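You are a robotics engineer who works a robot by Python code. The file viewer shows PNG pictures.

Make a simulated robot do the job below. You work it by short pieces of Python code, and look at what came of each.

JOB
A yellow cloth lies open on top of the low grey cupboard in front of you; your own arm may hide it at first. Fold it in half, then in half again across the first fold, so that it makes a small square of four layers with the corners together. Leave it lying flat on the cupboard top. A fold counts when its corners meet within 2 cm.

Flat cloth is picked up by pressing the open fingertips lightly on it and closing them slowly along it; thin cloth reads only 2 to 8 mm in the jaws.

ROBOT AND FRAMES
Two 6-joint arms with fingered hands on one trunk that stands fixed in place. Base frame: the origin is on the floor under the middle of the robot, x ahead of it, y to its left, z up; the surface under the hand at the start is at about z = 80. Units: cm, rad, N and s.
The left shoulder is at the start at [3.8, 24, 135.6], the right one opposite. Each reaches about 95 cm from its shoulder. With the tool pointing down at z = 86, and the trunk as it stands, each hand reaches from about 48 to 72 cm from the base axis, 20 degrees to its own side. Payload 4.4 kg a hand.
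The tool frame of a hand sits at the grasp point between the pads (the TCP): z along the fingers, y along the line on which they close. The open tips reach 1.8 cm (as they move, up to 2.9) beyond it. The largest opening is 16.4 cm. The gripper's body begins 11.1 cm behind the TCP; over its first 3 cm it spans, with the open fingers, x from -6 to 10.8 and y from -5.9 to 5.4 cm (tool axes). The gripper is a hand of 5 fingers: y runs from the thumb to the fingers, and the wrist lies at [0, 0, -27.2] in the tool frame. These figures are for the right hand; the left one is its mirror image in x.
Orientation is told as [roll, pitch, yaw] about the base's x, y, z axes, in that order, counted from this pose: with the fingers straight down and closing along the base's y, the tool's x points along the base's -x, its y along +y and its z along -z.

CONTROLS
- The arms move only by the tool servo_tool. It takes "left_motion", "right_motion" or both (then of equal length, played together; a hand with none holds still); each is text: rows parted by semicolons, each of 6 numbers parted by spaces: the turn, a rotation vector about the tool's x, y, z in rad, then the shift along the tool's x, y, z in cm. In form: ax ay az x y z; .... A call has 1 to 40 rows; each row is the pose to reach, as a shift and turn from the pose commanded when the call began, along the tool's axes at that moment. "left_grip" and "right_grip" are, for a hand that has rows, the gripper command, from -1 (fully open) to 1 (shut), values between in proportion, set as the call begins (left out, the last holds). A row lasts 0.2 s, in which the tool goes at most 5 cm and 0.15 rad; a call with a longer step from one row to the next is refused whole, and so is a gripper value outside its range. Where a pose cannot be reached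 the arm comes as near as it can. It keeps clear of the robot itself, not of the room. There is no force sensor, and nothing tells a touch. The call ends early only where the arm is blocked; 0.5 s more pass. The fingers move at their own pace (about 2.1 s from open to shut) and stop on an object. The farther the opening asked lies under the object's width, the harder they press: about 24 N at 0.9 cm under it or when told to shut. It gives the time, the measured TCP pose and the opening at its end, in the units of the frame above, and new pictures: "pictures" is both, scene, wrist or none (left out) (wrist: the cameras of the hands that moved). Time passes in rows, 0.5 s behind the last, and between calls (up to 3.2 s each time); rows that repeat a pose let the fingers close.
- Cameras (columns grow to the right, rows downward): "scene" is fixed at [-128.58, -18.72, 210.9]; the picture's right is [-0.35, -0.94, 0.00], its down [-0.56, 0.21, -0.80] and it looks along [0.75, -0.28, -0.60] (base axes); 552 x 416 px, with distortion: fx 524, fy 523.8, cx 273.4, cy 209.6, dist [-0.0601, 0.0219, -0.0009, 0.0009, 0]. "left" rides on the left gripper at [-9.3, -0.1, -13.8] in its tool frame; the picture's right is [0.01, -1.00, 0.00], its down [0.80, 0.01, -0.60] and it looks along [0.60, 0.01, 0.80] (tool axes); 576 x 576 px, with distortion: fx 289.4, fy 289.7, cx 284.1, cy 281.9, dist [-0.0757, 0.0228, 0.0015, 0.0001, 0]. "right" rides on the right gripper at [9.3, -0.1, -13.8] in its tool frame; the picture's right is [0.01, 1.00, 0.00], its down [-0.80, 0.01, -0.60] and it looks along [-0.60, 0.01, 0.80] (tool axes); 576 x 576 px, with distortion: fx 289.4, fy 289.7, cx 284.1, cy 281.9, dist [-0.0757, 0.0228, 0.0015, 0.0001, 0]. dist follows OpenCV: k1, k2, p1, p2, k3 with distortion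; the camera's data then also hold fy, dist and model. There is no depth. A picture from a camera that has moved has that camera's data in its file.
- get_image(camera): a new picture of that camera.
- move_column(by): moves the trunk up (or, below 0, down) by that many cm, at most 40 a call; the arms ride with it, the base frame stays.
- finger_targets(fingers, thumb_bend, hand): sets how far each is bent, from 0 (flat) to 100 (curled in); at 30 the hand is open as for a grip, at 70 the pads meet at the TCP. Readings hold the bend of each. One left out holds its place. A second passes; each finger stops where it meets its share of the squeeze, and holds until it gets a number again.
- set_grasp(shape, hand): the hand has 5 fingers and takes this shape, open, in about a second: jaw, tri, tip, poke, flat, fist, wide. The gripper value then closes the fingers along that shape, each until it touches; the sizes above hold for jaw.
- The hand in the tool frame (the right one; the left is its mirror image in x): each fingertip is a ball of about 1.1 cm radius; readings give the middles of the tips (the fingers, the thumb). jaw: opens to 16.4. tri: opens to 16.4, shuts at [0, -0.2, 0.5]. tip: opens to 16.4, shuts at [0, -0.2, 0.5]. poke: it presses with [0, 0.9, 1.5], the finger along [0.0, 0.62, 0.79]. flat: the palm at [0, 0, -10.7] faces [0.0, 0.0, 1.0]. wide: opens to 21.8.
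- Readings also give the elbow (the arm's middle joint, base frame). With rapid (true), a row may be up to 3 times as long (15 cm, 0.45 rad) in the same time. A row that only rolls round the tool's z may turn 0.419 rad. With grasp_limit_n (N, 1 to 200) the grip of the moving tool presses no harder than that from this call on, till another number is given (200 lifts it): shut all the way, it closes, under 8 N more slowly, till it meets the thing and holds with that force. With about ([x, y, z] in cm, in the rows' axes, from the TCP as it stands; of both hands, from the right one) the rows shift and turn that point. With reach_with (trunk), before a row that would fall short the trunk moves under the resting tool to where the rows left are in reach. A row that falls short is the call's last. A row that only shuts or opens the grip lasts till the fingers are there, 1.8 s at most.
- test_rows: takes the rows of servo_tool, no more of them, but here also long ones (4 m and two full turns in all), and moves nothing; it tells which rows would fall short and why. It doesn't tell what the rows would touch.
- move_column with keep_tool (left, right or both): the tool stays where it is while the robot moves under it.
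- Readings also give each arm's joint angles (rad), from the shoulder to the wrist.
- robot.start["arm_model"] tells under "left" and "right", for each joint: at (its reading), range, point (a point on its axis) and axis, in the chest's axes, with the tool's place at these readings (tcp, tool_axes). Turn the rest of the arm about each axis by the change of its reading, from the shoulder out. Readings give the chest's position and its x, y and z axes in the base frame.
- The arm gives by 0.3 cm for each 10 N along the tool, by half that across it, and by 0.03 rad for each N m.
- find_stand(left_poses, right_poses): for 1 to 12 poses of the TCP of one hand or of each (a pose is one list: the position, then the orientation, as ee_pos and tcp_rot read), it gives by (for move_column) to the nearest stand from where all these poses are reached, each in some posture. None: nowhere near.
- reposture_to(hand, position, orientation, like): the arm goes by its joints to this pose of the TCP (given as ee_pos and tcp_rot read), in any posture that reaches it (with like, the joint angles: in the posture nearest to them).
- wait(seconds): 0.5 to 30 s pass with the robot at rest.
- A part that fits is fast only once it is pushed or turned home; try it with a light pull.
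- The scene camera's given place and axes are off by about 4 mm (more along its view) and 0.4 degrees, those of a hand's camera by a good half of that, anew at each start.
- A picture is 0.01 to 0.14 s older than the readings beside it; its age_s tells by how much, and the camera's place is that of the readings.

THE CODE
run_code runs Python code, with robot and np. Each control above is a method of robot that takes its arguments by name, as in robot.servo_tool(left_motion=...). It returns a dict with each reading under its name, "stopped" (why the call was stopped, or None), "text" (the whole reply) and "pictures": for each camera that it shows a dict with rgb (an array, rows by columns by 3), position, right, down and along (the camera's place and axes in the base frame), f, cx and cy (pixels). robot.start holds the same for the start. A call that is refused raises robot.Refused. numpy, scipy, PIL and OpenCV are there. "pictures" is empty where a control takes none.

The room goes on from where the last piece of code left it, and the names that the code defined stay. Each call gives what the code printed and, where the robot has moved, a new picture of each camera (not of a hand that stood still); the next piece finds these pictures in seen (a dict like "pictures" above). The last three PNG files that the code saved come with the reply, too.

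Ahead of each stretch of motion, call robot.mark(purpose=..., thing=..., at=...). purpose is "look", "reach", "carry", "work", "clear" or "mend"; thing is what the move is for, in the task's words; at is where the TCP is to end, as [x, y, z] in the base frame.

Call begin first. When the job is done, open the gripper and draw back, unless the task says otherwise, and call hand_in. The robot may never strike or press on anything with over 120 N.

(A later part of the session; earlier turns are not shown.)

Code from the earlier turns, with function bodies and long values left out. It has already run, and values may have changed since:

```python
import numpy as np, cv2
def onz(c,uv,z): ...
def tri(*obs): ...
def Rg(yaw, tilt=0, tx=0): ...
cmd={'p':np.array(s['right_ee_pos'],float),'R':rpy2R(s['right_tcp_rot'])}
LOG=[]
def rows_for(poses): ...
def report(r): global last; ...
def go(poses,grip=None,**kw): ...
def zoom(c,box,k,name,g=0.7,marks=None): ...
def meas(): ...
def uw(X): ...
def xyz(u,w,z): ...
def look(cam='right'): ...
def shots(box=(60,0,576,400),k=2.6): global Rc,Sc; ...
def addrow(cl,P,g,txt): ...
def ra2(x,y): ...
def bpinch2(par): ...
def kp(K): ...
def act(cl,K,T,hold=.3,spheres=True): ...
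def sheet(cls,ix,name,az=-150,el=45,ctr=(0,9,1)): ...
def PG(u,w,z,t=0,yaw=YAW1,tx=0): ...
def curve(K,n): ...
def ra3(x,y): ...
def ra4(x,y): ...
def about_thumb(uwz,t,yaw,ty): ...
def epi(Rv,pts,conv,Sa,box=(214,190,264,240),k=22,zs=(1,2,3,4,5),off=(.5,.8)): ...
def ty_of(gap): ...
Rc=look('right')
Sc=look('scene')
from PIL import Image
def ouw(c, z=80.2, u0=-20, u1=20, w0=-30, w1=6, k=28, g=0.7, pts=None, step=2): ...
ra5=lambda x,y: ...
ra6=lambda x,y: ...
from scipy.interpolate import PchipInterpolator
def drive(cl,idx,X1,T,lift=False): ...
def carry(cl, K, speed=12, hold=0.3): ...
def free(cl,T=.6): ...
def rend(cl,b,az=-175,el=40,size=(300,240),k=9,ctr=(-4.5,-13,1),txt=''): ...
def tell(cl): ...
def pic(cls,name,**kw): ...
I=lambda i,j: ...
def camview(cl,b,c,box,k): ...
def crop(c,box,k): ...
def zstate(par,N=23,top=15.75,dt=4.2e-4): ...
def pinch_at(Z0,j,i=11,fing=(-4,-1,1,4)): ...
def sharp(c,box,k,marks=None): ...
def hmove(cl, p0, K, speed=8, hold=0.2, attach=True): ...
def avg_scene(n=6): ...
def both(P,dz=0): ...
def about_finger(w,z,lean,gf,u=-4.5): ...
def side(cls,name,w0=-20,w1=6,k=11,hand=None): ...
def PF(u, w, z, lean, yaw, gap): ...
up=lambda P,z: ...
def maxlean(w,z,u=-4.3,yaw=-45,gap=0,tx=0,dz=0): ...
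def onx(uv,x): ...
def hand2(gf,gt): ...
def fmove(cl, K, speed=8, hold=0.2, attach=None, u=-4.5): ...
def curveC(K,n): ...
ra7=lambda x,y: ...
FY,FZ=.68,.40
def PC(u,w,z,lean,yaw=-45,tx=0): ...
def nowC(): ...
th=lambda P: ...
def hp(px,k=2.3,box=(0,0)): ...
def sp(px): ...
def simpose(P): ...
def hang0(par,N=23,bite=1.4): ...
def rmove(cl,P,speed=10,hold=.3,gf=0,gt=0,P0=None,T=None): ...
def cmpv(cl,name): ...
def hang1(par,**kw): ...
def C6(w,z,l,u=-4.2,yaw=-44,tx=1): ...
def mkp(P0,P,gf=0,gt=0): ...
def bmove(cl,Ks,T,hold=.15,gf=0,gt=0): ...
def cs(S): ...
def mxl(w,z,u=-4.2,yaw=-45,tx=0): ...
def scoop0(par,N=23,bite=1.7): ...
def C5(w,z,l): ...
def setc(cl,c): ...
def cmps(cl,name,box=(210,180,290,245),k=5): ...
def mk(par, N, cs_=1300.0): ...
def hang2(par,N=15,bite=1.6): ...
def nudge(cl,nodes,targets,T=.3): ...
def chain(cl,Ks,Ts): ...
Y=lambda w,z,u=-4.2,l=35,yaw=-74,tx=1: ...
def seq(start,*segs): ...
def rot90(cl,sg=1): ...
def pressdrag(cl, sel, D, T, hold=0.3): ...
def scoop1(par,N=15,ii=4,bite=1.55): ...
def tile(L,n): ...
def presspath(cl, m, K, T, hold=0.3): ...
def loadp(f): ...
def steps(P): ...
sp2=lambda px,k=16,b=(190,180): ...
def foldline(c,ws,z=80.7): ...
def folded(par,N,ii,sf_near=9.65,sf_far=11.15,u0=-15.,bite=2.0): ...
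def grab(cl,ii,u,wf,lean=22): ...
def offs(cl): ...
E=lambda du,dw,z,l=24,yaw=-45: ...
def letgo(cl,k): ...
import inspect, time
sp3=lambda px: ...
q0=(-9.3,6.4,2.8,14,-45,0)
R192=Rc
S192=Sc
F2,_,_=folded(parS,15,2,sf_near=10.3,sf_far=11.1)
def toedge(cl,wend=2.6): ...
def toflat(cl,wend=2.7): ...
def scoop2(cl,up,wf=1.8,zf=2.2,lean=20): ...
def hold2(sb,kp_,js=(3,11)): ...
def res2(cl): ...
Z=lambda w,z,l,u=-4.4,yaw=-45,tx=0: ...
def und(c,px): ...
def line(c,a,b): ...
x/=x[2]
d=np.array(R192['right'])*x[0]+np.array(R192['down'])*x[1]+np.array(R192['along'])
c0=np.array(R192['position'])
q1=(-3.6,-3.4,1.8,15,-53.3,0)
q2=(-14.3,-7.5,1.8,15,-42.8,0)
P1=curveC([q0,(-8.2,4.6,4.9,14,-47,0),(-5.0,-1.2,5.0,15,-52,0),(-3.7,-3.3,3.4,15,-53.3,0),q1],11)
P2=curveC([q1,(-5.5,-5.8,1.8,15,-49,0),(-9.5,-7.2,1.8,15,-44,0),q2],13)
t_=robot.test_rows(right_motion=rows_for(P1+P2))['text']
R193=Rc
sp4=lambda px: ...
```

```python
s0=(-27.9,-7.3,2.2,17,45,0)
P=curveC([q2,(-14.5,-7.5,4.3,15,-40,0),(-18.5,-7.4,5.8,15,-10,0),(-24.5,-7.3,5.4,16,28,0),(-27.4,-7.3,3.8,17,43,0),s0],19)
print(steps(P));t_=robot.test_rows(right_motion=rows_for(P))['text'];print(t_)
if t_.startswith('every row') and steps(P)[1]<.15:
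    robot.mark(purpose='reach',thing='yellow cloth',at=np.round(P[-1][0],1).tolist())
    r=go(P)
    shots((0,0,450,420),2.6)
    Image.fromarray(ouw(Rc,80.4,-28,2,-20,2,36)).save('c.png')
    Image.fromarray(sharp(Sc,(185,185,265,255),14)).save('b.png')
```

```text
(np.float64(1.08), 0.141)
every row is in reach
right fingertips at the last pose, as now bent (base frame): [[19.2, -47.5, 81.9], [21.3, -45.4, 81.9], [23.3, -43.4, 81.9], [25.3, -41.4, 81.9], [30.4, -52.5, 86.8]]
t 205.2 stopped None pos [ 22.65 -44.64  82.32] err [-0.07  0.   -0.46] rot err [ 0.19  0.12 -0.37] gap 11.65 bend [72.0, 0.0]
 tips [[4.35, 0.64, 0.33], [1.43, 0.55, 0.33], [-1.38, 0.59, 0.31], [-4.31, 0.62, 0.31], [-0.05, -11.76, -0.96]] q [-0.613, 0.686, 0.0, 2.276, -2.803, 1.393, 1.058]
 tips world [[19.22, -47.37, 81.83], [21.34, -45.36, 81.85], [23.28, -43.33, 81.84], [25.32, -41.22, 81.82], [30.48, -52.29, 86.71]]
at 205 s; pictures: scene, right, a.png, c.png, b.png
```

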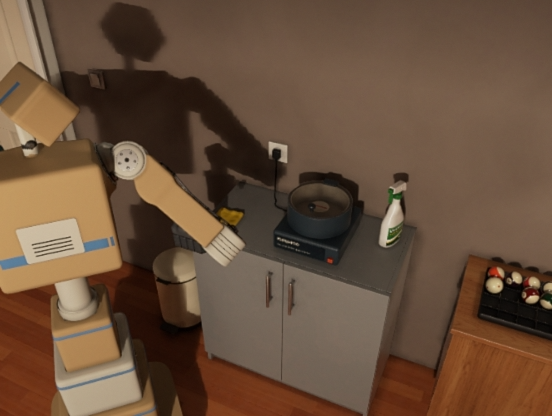

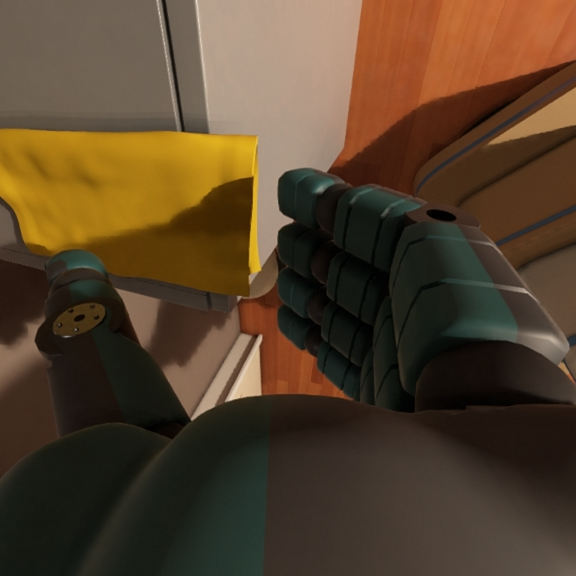

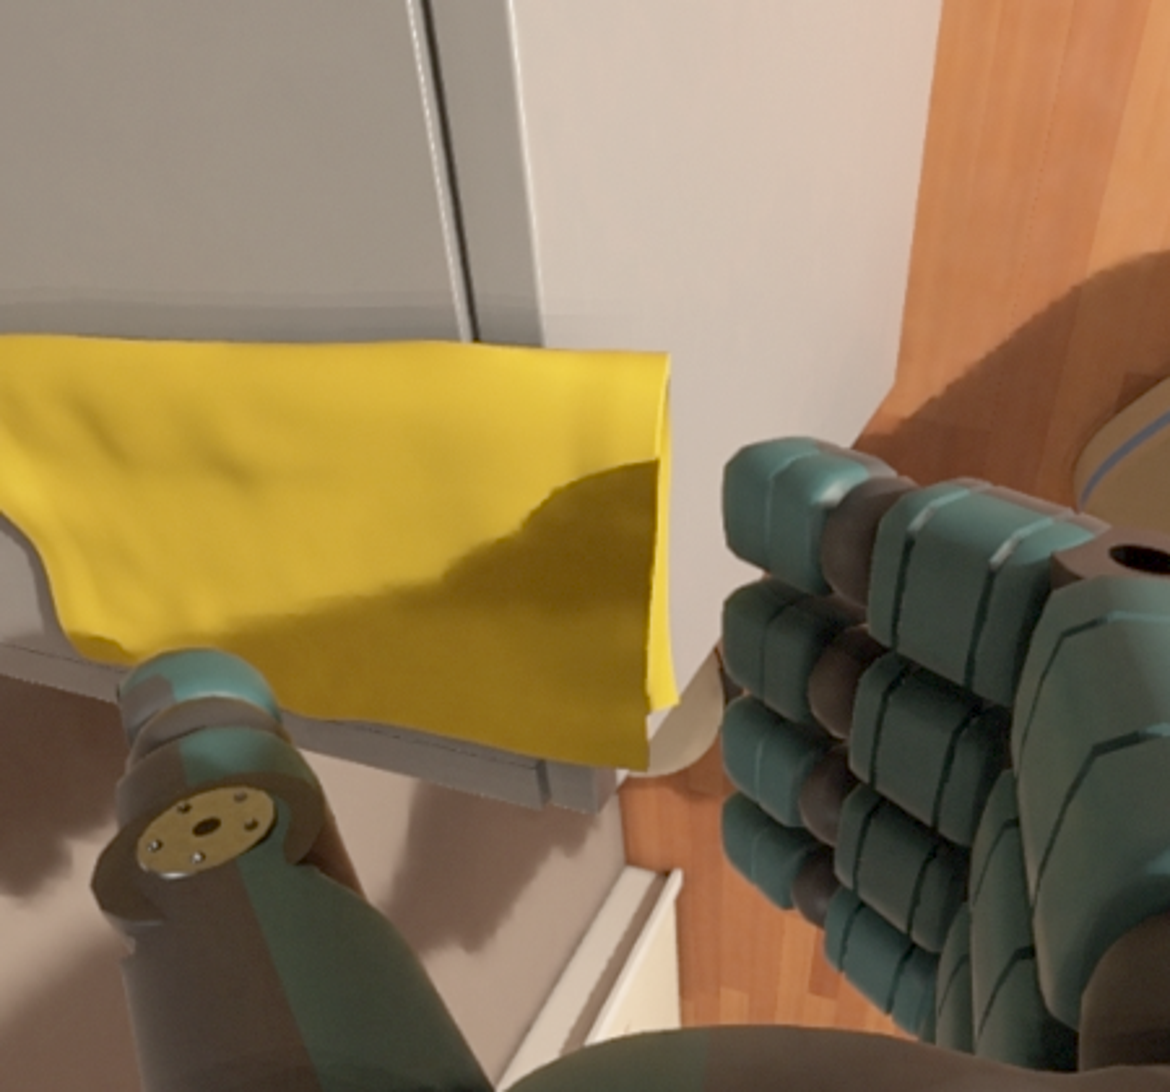

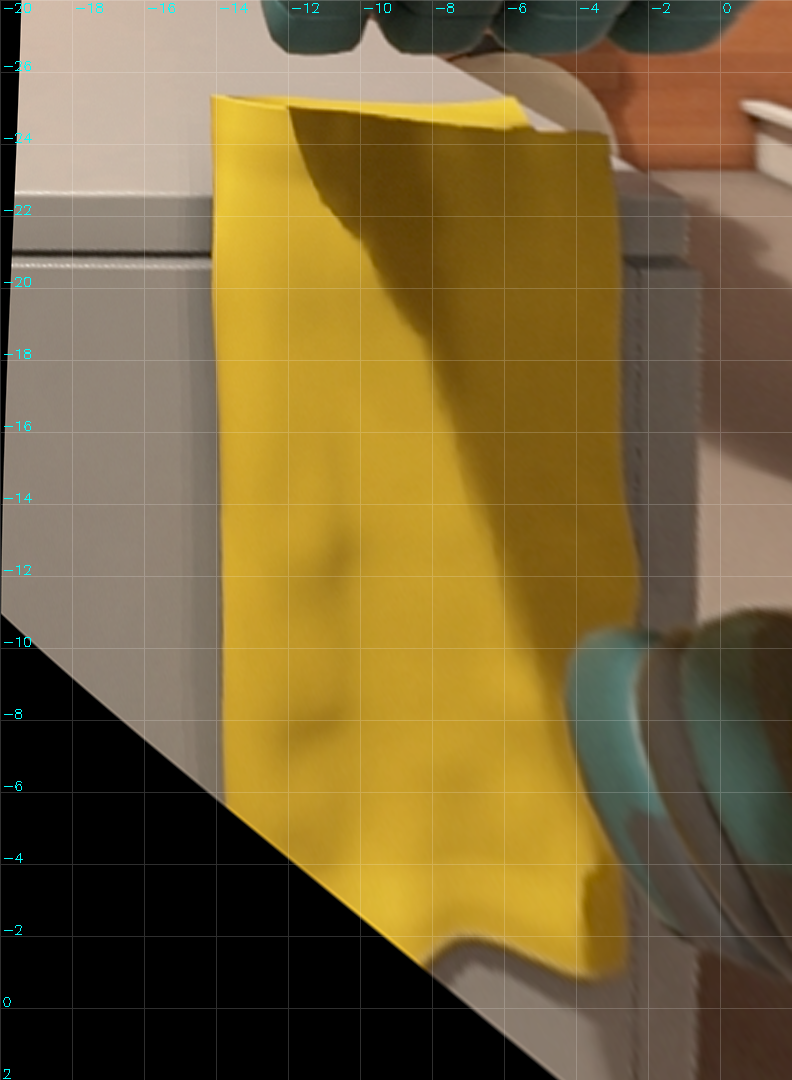

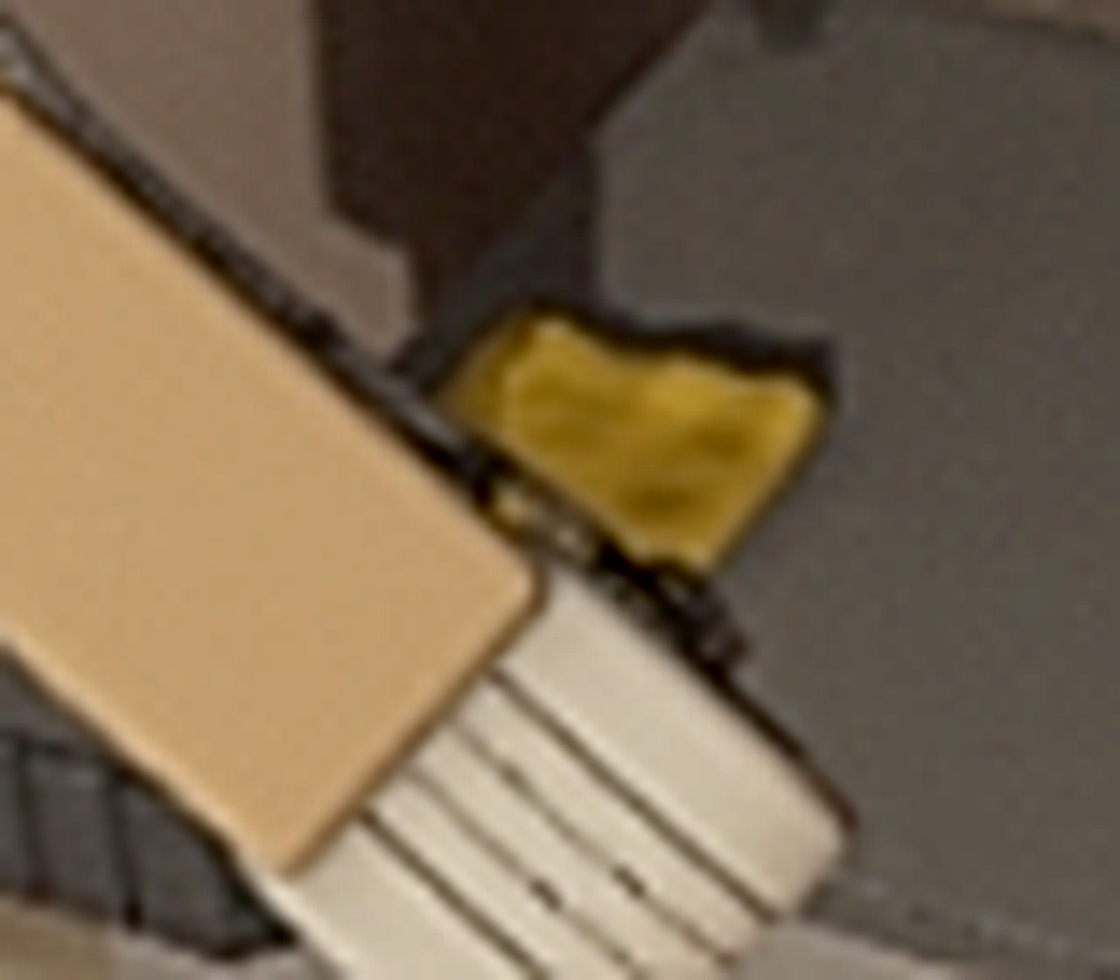

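```python
R194=Rc;S194=Sc
print('cam',np.round(uw(np.array(Rc['position'])),2))
for nm,a,b in [('A',(894,128),(679,704)),('D',(961,167),(647,770)),('tube',(426,68),(668,353)),('door corner',(1061,288),(597,812)),('top corner',(1030,385),(540,808))]:
    X,e=tri((R193,hp(a,2.2)),(R194,hp(b,2.6)));print(nm,np.round(uw(X),2),e)
print('door edge',[np.round(uw(onz(R194,hp(p,2.6),80+z)),2).tolist() for p in [(513,5),(544,340)] for z in (0,-.2)])
print('lower edge',[np.round(uw(onz(R194,hp(p,2.6),80+z)),2).tolist() for p in [(668,560),(670,640)] for z in (-.3,-.6,-1)])
print('upper edge',[np.round(uw(onz(R194,hp(p,2.6),80+z)),2).tolist() for p in [(655,560),(650,640)] for z in (.6,.3,0)])
X,e=tri((R194,hp((88,660),2.6)),(S194,sp4((535,316))));print('C',np.round(uw(X),2),e)
X,e=tri((R193,hp((497,797),2.2)),(S194,sp4((822,392))));print('far tube',np.round(uw(X),2),e)
qn=np.array(last['right_joint angles'])
for u,z in [(-27.2,-.6),(-25.7,-2),(-24,-1.9),(-23.8,.3),(-23.2,2)]: print(u,z,mxl(-7.3,z,u,45))
```

```text
cam [-31.43 -16.84  15.51]
A [-24.48  -4.04  -1.78] [0.07, 0.07]
D [-23.98  -2.7   -0.16] [0.02, 0.02]
tube [-25.06 -14.    -0.32] [0.04, 0.04]
door corner [-22.01  -0.08  -0.47] [0.09, 0.09]
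top corner [-20.11  -0.03  -0.11] [0.08, 0.08]
door edge [[-22.45, -19.6, 0.0], [-22.34, -19.64, -0.2], [-22.33, -14.17, 0.0], [-22.21, -14.14, -0.2]]
lower edge [[-24.87, -9.36, -0.3], [-24.74, -9.22, -0.6], [-24.58, -9.03, -1.0], [-24.84, -7.14, -0.3], [-24.71, -6.96, -0.6], [-24.55, -6.71, -1.0]]
upper edge [[-24.92, -9.74, 0.6], [-24.79, -9.6, 0.3], [-24.66, -9.46, 0.0], [-24.68, -7.6, 0.6], [-24.54, -7.41, 0.3], [-24.41, -7.23, 0.0]]
C [ 0.05 -2.16 -0.37] [0.28, 0.28]
far tube [ -2.   -13.29   1.33] [0.17, 0.17]
-27.2 -0.6 (17, 'q5')
-25.7 -2 (17, 'q5')
-24 -1.9 (19, 'q5')
-23.8 0.3 (20, 'q5')
-23.2 2 (22, 'q5')
at 205 s; pictures: none, as the robot has not moved
```

```python
def PF(u,w,z,lean,yaw=45,tx=0,off=(2.3,.9)):
    R=Rg(yaw,-lean,tx);return (xyz(u,w,z)-R@np.array([0,off[0],off[1]]),R)
def curveF(K,n,off=(2.3,.9)):
    K=np.array(K,float);d=np.r_[0,np.cumsum(np.linalg.norm(np.diff(K[:,:3],axis=0),axis=1)+1e-3+.1*np.abs(np.diff(K[:,3:],axis=0)).sum(1))];f=PchipInterpolator(d/d[-1],K)
    return [PF(*f(.5*a+.5*(3*a*a-2*a**3)),off=off) for a in np.arange(1,n+1)/n]
f0=tuple(uw(cmd['p']+cmd['R']@np.array([0,2.3,.9])))+(17,45,0);print(np.round(f0,2))
f1=(-23.8,-7.3,2.2,20,45,0)
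P=curveF([f0,(-28.2,-7.3,-1.6,17,45,0),(-25.8,-7.3,-3.0,18,45,0),(-24.15,-7.3,-2.7,19,45,0),(-23.88,-7.3,-.6,20,45,0),f1],18)
print(steps(P));t_=robot.test_rows(right_motion=rows_for(P))['text'];print(t_)
for p,R in P: print(np.round(uw(p+R@np.array([0,2.3,.9])),1),np.round(uw(p+R@np.array([0,-11.76,-.96])),1))
```

```text
[-29.3   -7.3    1.25  17.    45.     0.  ]
(np.float64(0.95), 0.009)
every row is in reach
right fingertips at the last pose, as now bent (base frame): [[23.1, -51.3, 82.9], [25.1, -49.3, 82.9], [27.1, -47.3, 82.9], [29.2, -45.2, 82.9], [34.0, -56.1, 88.5]]
[-29.2  -7.3   0.8] [-16.3  -7.3   6.7]
[-29.1  -7.3   0.2] [-16.2  -7.3   6.1]
[-28.9  -7.3  -0.4] [-16.   -7.3   5.5]
[-28.6  -7.3  -1. ] [-15.7  -7.3   4.9]
[-28.2  -7.3  -1.5] [-15.3  -7.3   4.3]
[-27.7  -7.3  -2.1] [-14.8  -7.3   3.8]
[-27.   -7.3  -2.6] [-14.2  -7.3   3.4]
[-26.2  -7.3  -2.9] [-13.4  -7.3   3.1]
[-25.4  -7.3  -3. ] [-12.6  -7.3   3.2]
[-24.4  -7.3  -2.8] [-11.7  -7.3   3.5]
[-24.1  -7.3  -2.5] [-11.4  -7.3   3.9]
[-24.   -7.3  -1.7] [-11.3  -7.3   4.8]
[-23.9  -7.3  -0.8] [-11.3  -7.3   5.8]
[-23.9  -7.3  -0. ] [-11.3  -7.3   6.5]
[-23.8  -7.3   0.6] [-11.3  -7.3   7.2]
[-23.8  -7.3   1.3] [-11.2  -7.3   7.8]
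[-23.8  -7.3   1.8] [-11.2  -7.3   8.3]
[-23.8  -7.3   2.2] [-11.2  -7.3   8.8]
at 205 s; pictures: scene
```

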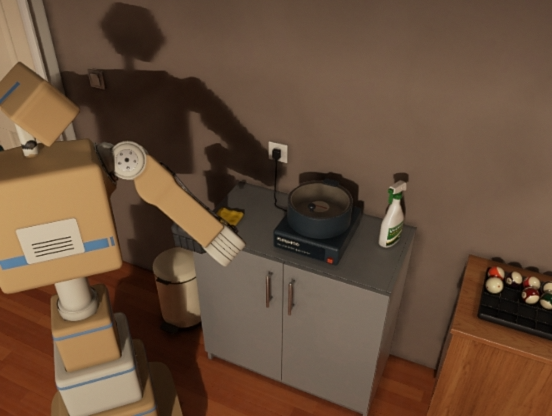

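```python
robot.mark(purpose='reach',thing='yellow cloth',at=np.round(P[-1][0],1).tolist())
r=robot.finger_targets(fingers=64,hand='right');report(r)
T=np.array(r['right_fingertips']);off=tuple(T[:4,1:].mean(0));print(off)
if abs(off[0]-2.3)<.5:
    f0=tuple(uw(cmd['p']+cmd['R']@np.array([0,*off])))+(17,45,0)
    P=curveF([f0,(-28.2,-7.3,-1.6,17,45,0),(-25.8,-7.3,-3.0,18,45,0),(-24.15,-7.3,-2.7,19,45,0),(-23.88,-7.3,-.6,20,45,0),f1],18,off)
    r=go(P)
shots((0,60,420,400),2.8)
zoom(Rc,(190,110,350,350),4.5,'c.png',.55)
Image.fromarray(sharp(Sc,(185,185,265,255),14)).save('b.png')
```

```text
t 206.5 stopped None pos [ 22.7  -44.59  82.36] err [-0.02  0.05 -0.42] rot err [ 0.19  0.16 -0.26] gap 13.26 bend [64.0, 0.0]
 tips [[4.37, 2.24, 0.62], [1.4, 2.26, 0.64], [-1.43, 2.28, 0.62], [-4.24, 2.26, 0.58], [-0.05, -11.76, -0.96]] q [-0.613, 0.684, 0.0, 2.278, -2.803, 1.395, 1.059]
 tips world [[18.23, -46.32, 81.12], [20.31, -44.2, 81.09], [22.29, -42.17, 81.09], [24.27, -40.18, 81.12], [30.52, -52.26, 86.75]]
(np.float64(2.26), np.float64(0.615))
t 210.5 stopped None pos [ 26.48 -48.72  83.1 ] err [-0.11 -0.2  -0.45] rot err [ 0.11 -0.2  -0.21] gap 13.32 bend [64.0, 0.0]
 tips [[4.37, 2.24, 0.62], [1.4, 2.26, 0.64], [-1.43, 2.28, 0.62], [-4.24, 2.26, 0.58], [-0.05, -11.76, -0.96]] q [-0.543, 0.813, 0.0, 2.194, -2.738, 1.328, 1.115]
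 tips world [[22.06, -50.49, 81.74], [24.15, -48.37, 81.72], [26.12, -46.35, 81.74], [28.1, -44.35, 81.79], [34.12, -56.23, 88.05]]
at 210 s; pictures: scene, right, a.png, c.png, b.png
```

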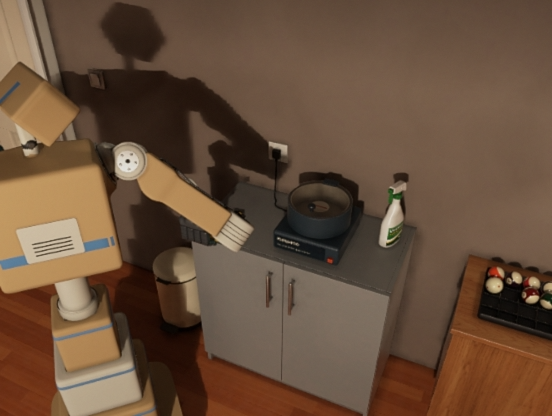

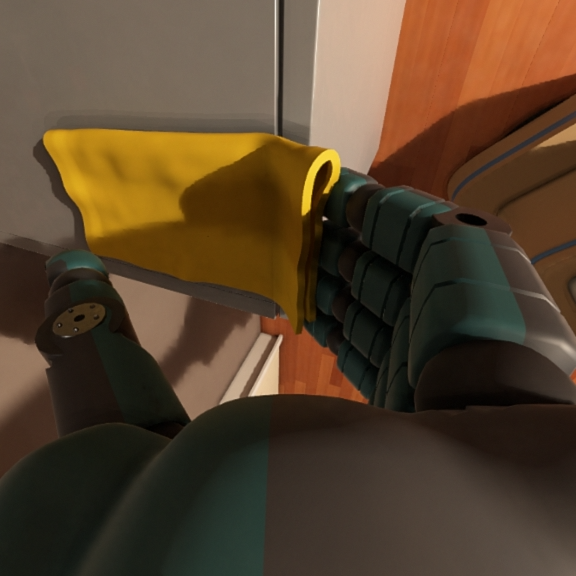

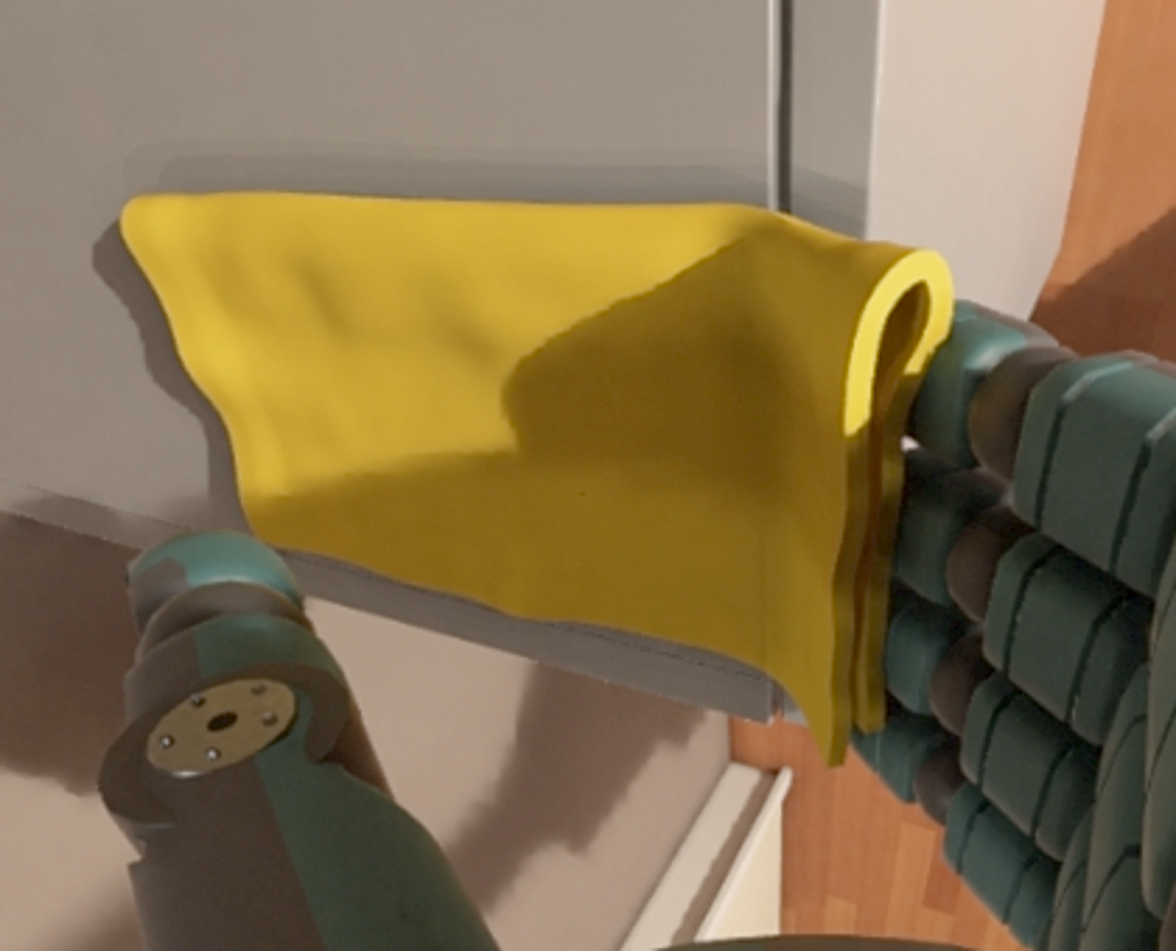

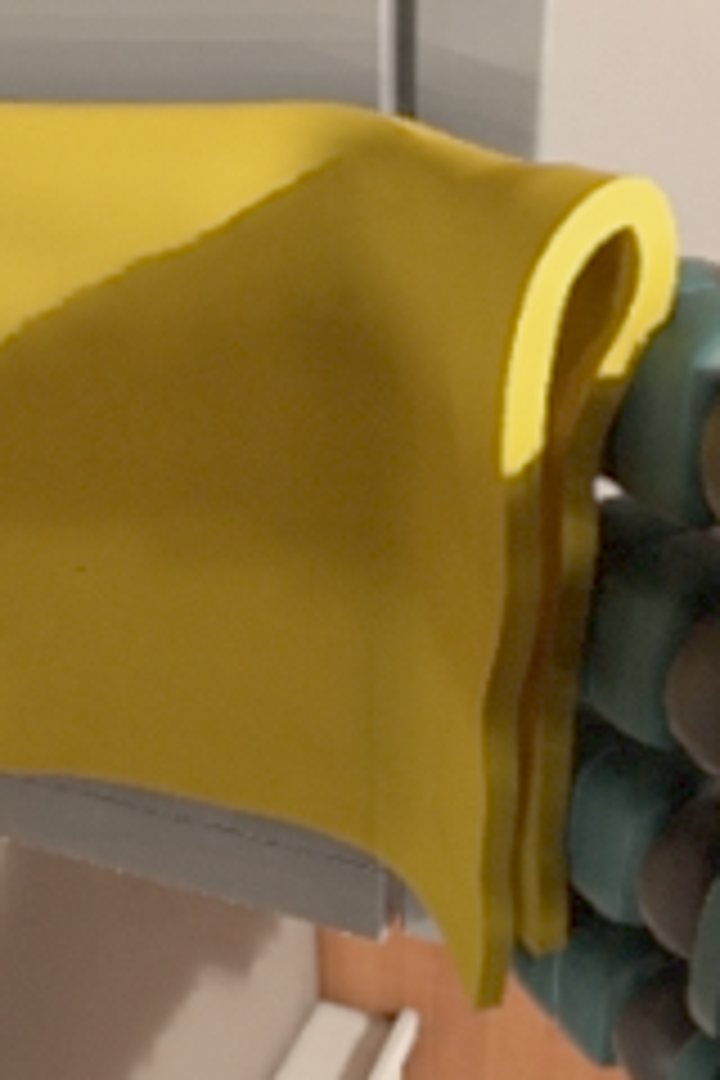

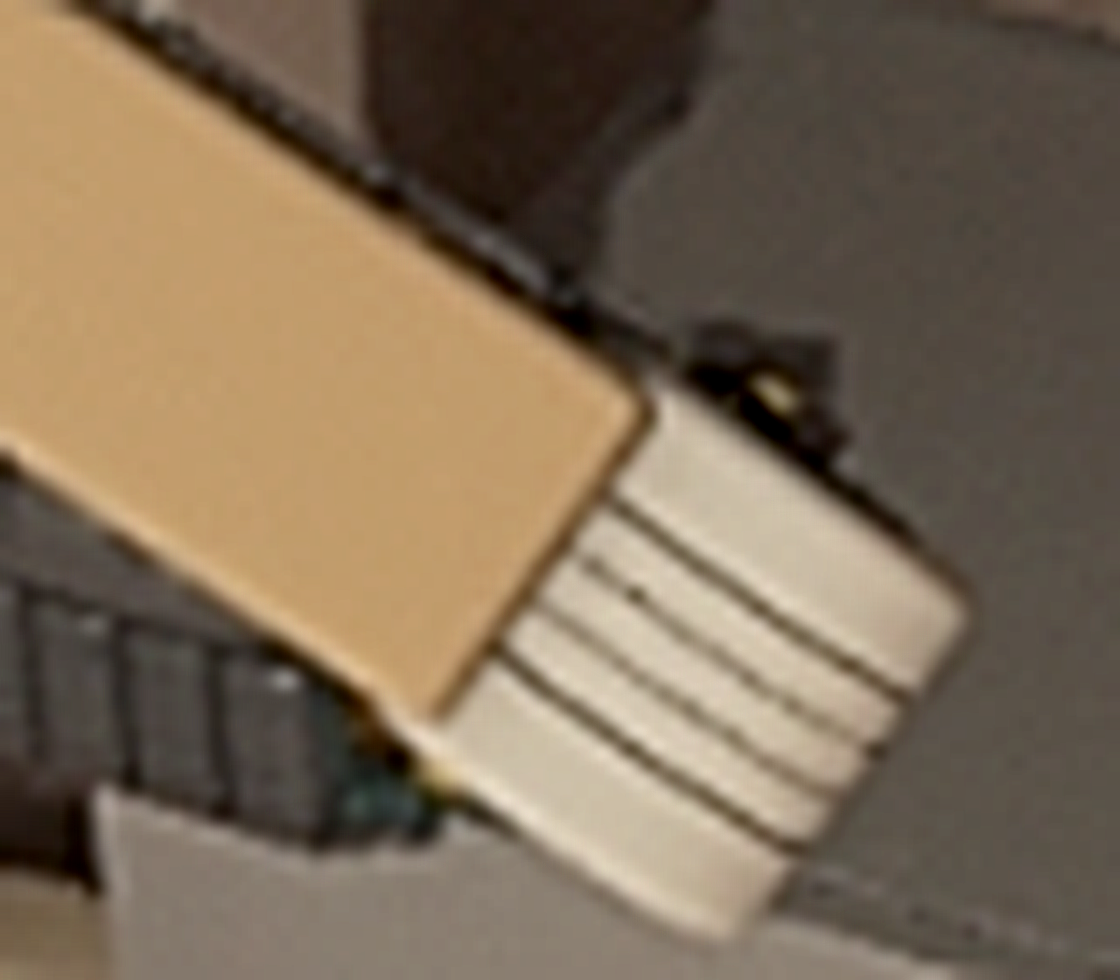

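```python
R195=Rc
robot.mark(purpose='reach',thing='yellow cloth',at=np.round(cmd['p'],1).tolist())
r=robot.finger_targets(fingers=72,thumb_bend=76,hand='right');report(r)
r=robot.wait(seconds=3);report(r)
shots((0,60,420,400),2.8)
zoom(Rc,(190,110,350,350),4.5,'c.png',.55)
Image.fromarray(ouw(Rc,80.6,-26,2,-18,2,38)).save('b.png')
```

```text
t 211.8 stopped None pos [ 26.57 -48.7   83.08] err [-0.02 -0.18 -0.47] rot err [ 0.11 -0.2  -0.21] gap 8.66 bend [72.0, 31.0]
 tips [[4.31, 0.73, 0.43], [1.4, 0.65, 0.42], [-1.41, 0.67, 0.38], [-4.35, 0.73, 0.42], [0.0, -8.65, 0.84]] q [-0.541, 0.812, 0.0, 2.194, -2.738, 1.33, 1.115]
 tips world [[23.16, -51.38, 82.42], [25.25, -49.37, 82.46], [27.21, -47.35, 82.5], [29.25, -45.23, 82.44], [32.54, -54.62, 85.27]]
t 214.8 stopped None pos [ 26.57 -48.71  83.08] err [-0.02 -0.19 -0.47] rot err [ 0.11 -0.2  -0.21] gap 3.49 bend [72.0, 70.0]
 tips [[4.31, 0.73, 0.43], [1.4, 0.65, 0.42], [-1.41, 0.67, 0.38], [-4.35, 0.73, 0.42], [0.03, -1.91, 0.77]] q [-0.541, 0.812, 0.0, 2.194, -2.738, 1.33, 1.115]
 tips world [[23.16, -51.39, 82.42], [25.25, -49.38, 82.46], [27.21, -47.36, 82.5], [29.25, -45.24, 82.44], [28.01, -50.18, 83.01]]
at 215 s; pictures: scene, right, a.png, c.png, b.png
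```

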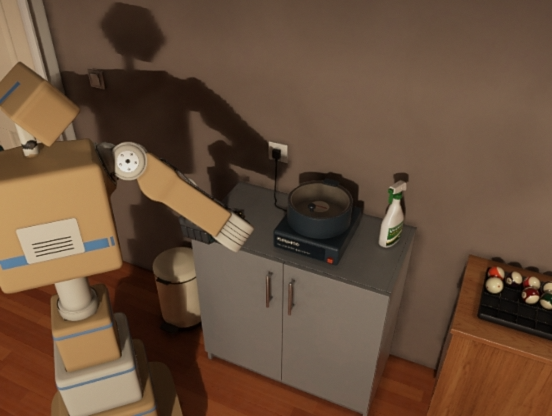

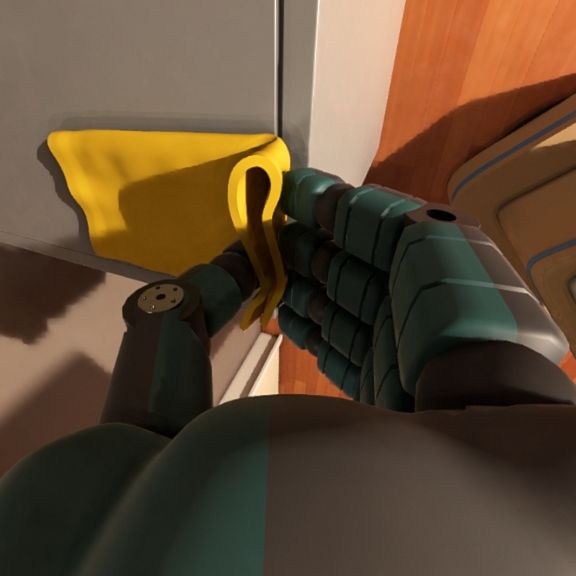

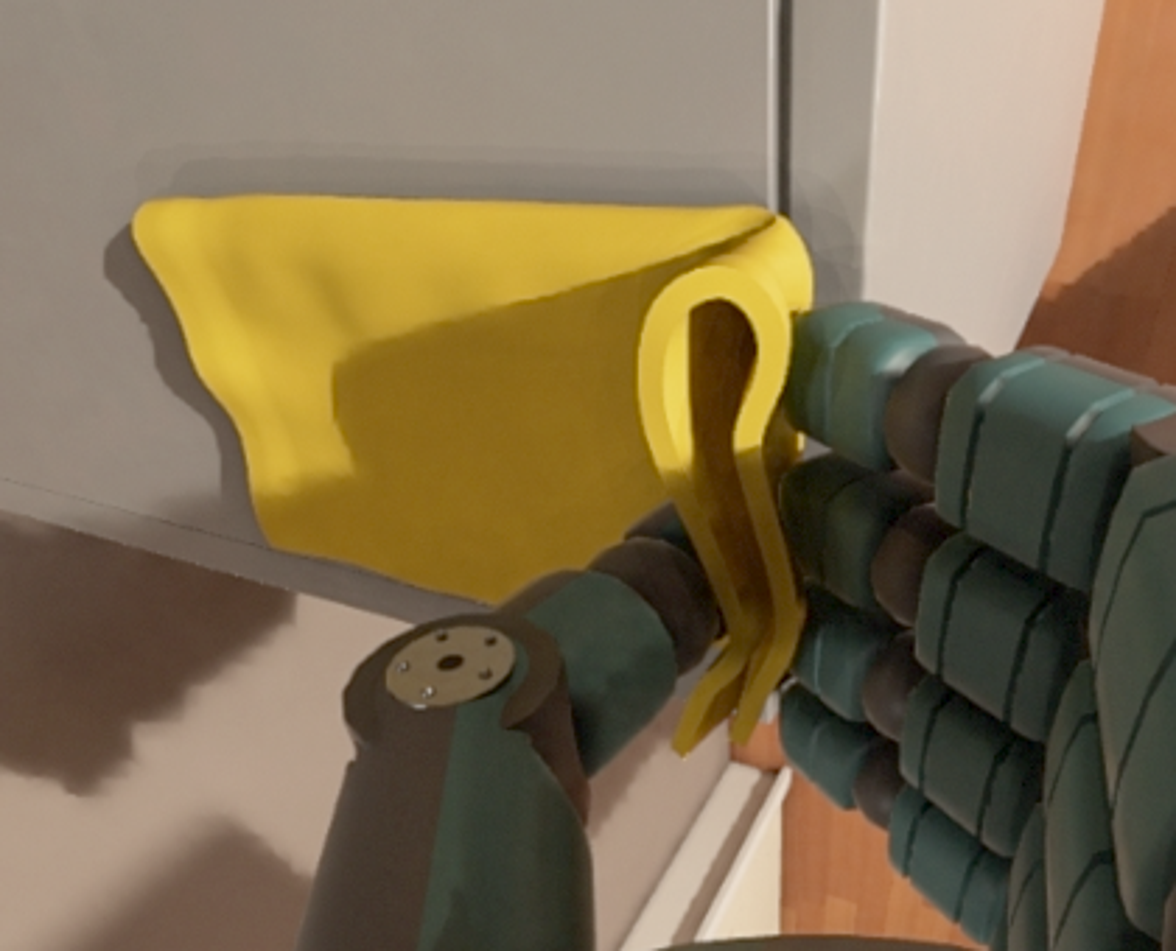

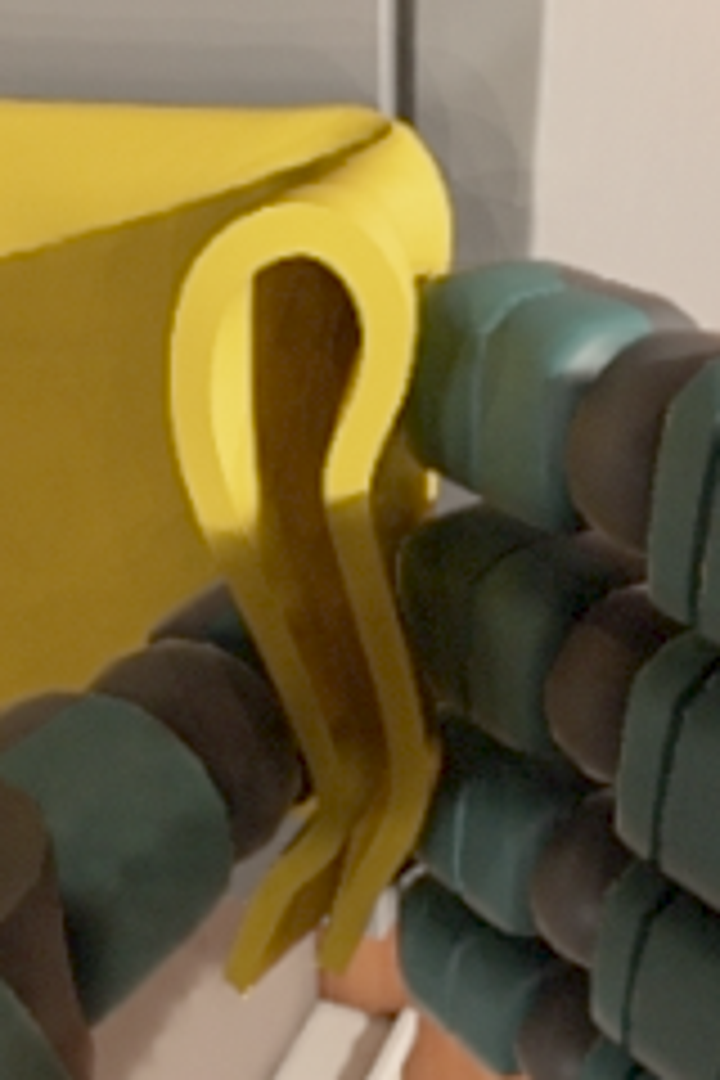

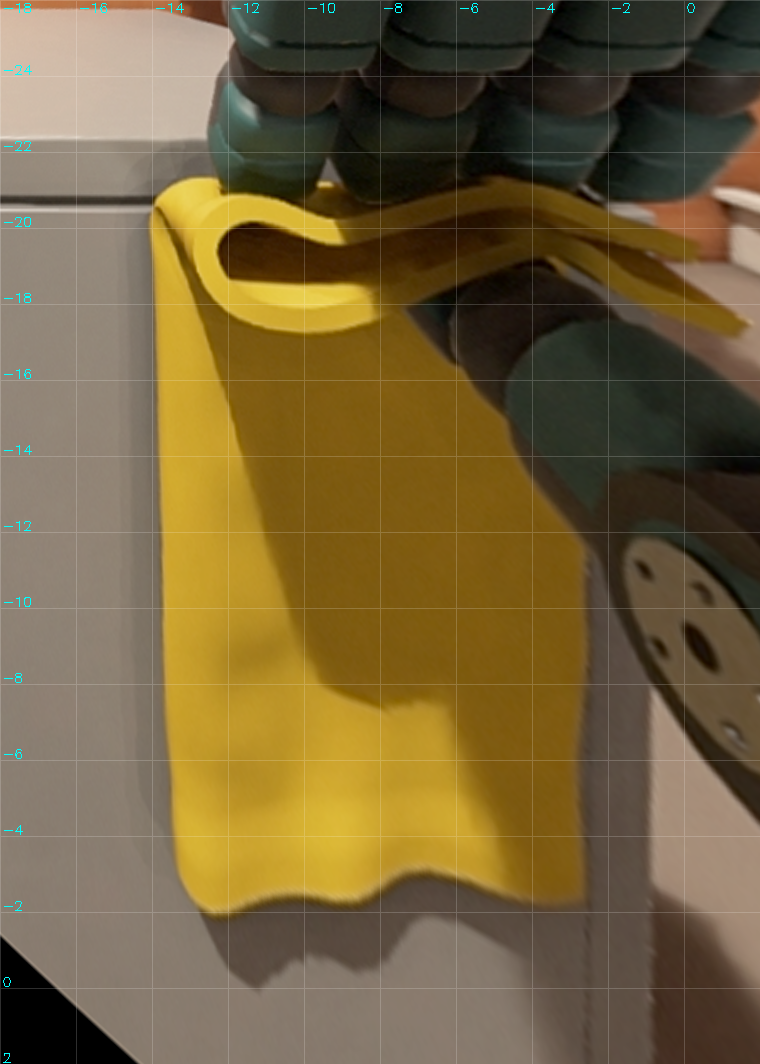

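```python
r=look('right');print(r['clock'],r['right_fingertips'],r['right_bend'],r['right_finger_gap']);R196=Rc=r['pictures']['right']
print([(x['clock'],x['right_fingertips'][4],x['right_fingertips'][1]) for x in LOG if 134<x['clock']<153 or 95<x['clock']<108])
print('cam',np.round(uw(np.array(Rc['position'])),2),'tips',np.round(uw(meas()[0]+meas()[1]@np.array([0,FY,FZ])),2),'cmd',np.round(nowC(),2))
h2=lambda p:hp(p,2.8,(0,60))
for nm,p,zs in [('far tube',(134,215),(.7,1,1.3)),('far mid',(240,425),(.5,.8)),('C',(272,548),(.6,.9,1.2))]:
    print(nm,[np.round(uw(onz(Rc,h2(p),80+z)),2).tolist() for z in zs])
for nm,p,zs in [('A',(740,742),(3,4,5)),('D',(682,755),(3,4,5)),('tube end',(715,268),(3,4,5,6)),('pinch outer',(800,610),(3,4,5))]:
    print(nm,[np.round(uw(onz(Rc,h2(p),80+z)),2).tolist() for z in zs])
zoom(Rc,(0,100,360,360),3.3,'a.png',.55)
```

```text
Traceback (most recent call last):
  File "code222", line 2, in <module>
    r=look('right');print(r['clock'],r['right_fingertips'],r['right_bend'],r['right_finger_gap']);R196=Rc=r['pictures']['right']
                          ~^^^^^^^^^
KeyError: 'clock'
at 215 s; pictures: none, as the robot has not moved
```

```python
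Rold=Rc
r=look('right');print(r.keys());R196=Rc=r['pictures']['right']
print([(x['clock'],x['right_fingertips'][4],x['right_fingertips'][1]) for x in LOG if 134<x['clock']<153 or 95<x['clock']<108])
print('cam',np.round(uw(np.array(Rc['position'])),2),'tips',np.round(uw(meas()[0]+meas()[1]@np.array([0,FY,FZ])),2),'cmd',np.round(nowC(),2))
h2=lambda p:hp(p,2.8,(0,60))
for nm,p,zs in [('far tube',(134,215),(.7,1,1.3)),('far mid',(240,425),(.5,.8)),('C',(272,548),(.6,.9,1.2))]:
    print(nm,[np.round(uw(onz(Rc,h2(p),80+z)),2).tolist() for z in zs])
for nm,p,zs in [('A',(740,742),(3,4,5)),('D',(682,755),(3,4,5)),('tube end',(715,268),(3,4,5,6)),('pinch outer',(800,610),(3,4,5))]:
    print(nm,[np.round(uw(onz(Rc,h2(p),80+z)),2).tolist() for z in zs])
zoom(Rc,(0,100,360,360),3.3,'a.png',.55)
print(np.abs(Rc['rgb'].astype(float)-Rold['rgb']).mean())
```

```text
dict_keys(['stopped', 'text', 'taken', 'pictures'])
[(95.1, [0.03, -11.7, -0.97], [1.45, 0.72, 0.36]), (97.1, [0.01, -6.0, 1.45], [1.45, 0.72, 0.36]), (98.4, [0.02, -3.07, 1.34], [1.45, 0.72, 0.36]), (99.8, [0.04, -1.65, 0.71], [1.45, 0.72, 0.36]), (100.8, [-0.03, -1.56, 0.58], [1.45, 0.72, 0.36]), (105.5, [-0.01, -1.48, 0.45], [1.39, 0.87, 0.34]), (135.5, [-0.04, -11.67, -1.06], [1.39, 0.63, 0.22]), (136.9, [0.0, -8.65, 0.5], [1.39, 0.63, 0.22]), (139.9, [0.09, -1.53, 0.35], [1.43, 0.8, 0.38]), (142.9, [-0.01, -1.32, 0.28], [1.37, 0.87, 0.42]), (150.0, [-0.01, -1.32, 0.28], [1.37, 0.87, 0.42]), (152.8, [-0.01, -1.32, 0.28], [1.37, 0.87, 0.42])]
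cam [-26.51 -16.8   15.89] tips [-22.27  -7.45   2.47] cmd [-22.39  -7.3    2.94]
far tube [[-2.51, -13.0, 0.7], [-2.98, -13.07, 1.0], [-3.45, -13.15, 1.3]]
far mid [[-3.11, -7.1, 0.5], [-3.57, -7.29, 0.8]]
C [[-2.36, -2.62, 0.6], [-2.84, -2.9, 0.9], [-3.31, -3.18, 1.2]]
A [[-20.55, -2.43, 3.0], [-21.01, -3.54, 4.0], [-21.48, -4.66, 5.0]]
D [[-18.88, -1.34, 3.0], [-19.47, -2.54, 4.0], [-20.06, -3.74, 5.0]]
tube end [[-20.4, -13.49, 3.0], [-20.88, -13.74, 4.0], [-21.35, -14.0, 5.0], [-21.82, -14.26, 6.0]]
pinch outer [[-22.04, -6.84, 3.0], [-22.39, -7.62, 4.0], [-22.73, -8.39, 5.0]]
8.08109186117541
at 215 s; pictures: a.png
```

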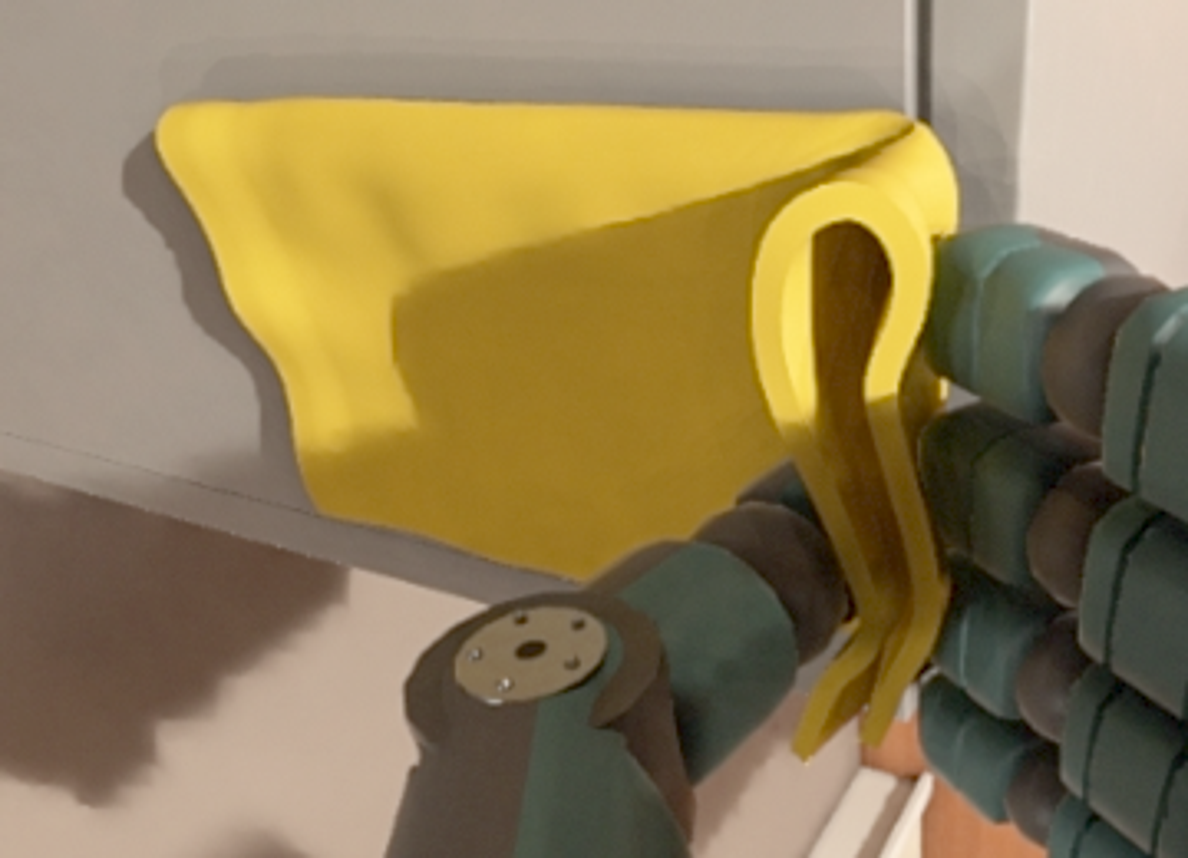

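```python
r=robot.wait(seconds=1.5);report(r)
t0=time.time()
E3=toflat(F2,3.4)
sa,sb,kp_=scoop2(E3,-3.6,wf=1.2,zf=2.9);cs(sb)
p,R=simpose(PC(*kp_));c=p+R@np.array([0,-.5,.42]);print(c)
for b in range(4):
    d=np.linalg.norm(sb.x[:,:,b]-c,axis=1);o=np.argsort(d)[:8];print(b,[(int(i//15),int(i%15),round(float(d[i]),1)) for i in o])
    print('   col',np.round(sb.x[[2,17,32,47,62],1:,b].astype(float),1).tolist())
pic([sa,sb],'a.png',az=180,el=50,ctr=(-5,-4,1),size=(280,200),k=13);print(time.time()-t0)
```

```text
t 216.3 stopped None pos [ 26.57 -48.71  83.08] err [-0.02 -0.19 -0.47] rot err [-0.06 -0.12 -0.17] gap 3.46 bend [72.0, 70.0]
 tips [[4.31, 0.73, 0.43], [1.4, 0.65, 0.42], [-1.41, 0.67, 0.38], [-4.35, 0.73, 0.42], [-0.11, -1.8, 0.75]] q [-0.541, 0.812, 0.0, 2.194, -2.738, 1.33, 1.115]
 tips world [[23.15, -51.39, 82.42], [25.25, -49.37, 82.46], [27.21, -47.36, 82.5], [29.25, -45.24, 82.44], [28.03, -50.0, 82.99]]
0 D [0.2 1.1 3.9] C [  0.8 -18.9   0.2] B [  1.2 -18.3   0. ] A [-0.1  1.5  3.8]
1 D [0.2 0.9 4.2] C [  0.6 -18.9   0.3] B [  1.  -18.3   0. ] A [-0.1  1.5  4. ]
2 D [0.1 0.9 4.1] C [  0.5 -18.9   0.3] B [  1.  -18.4   0. ] A [-0.1  1.5  3.9]
3 D [0.3 0.8 4.1] C [  0.5 -19.    0.3] B [  1.  -18.3   0. ] A [-0.1  1.3  4.2]
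[-3.6  -0.14  2.83]
0 [(1, 2, 0.6), (1, 12, 0.8), (1, 11, 0.8), (1, 3, 1.0), (2, 2, 1.6), (2, 12, 1.7), (2, 11, 1.7), (0, 12, 1.7)]
   col [[1.4, 3.7], [0.1, 2.8], [-0.5, 1.4], [-1.5, 0.2], [-3.0, 0.0]]
1 [(1, 2, 0.6), (1, 12, 0.7), (1, 11, 0.9), (1, 3, 1.1), (2, 2, 1.5), (2, 12, 1.6), (2, 11, 1.7), (2, 3, 1.8)]
   col [[1.2, 4.0], [0.2, 2.8], [-0.5, 1.5], [-1.5, 0.3], [-3.0, 0.0]]
2 [(1, 2, 0.6), (1, 12, 0.6), (1, 11, 0.9), (1, 3, 1.1), (2, 2, 1.6), (2, 12, 1.6), (2, 11, 1.7), (0, 12, 1.7)]
   col [[1.2, 4.0], [0.1, 2.8], [-0.6, 1.4], [-1.6, 0.2], [-3.1, 0.0]]
3 [(1, 2, 0.6), (1, 12, 0.8), (1, 11, 0.8), (1, 3, 1.1), (2, 2, 1.4), (2, 11, 1.6), (2, 12, 1.6), (2, 3, 1.7)]
   col [[1.2, 4.1], [0.3, 2.9], [-0.5, 1.6], [-1.6, 0.4], [-3.0, 0.0]]
6.7472193241119385
at 216 s; pictures: scene, a.png
```

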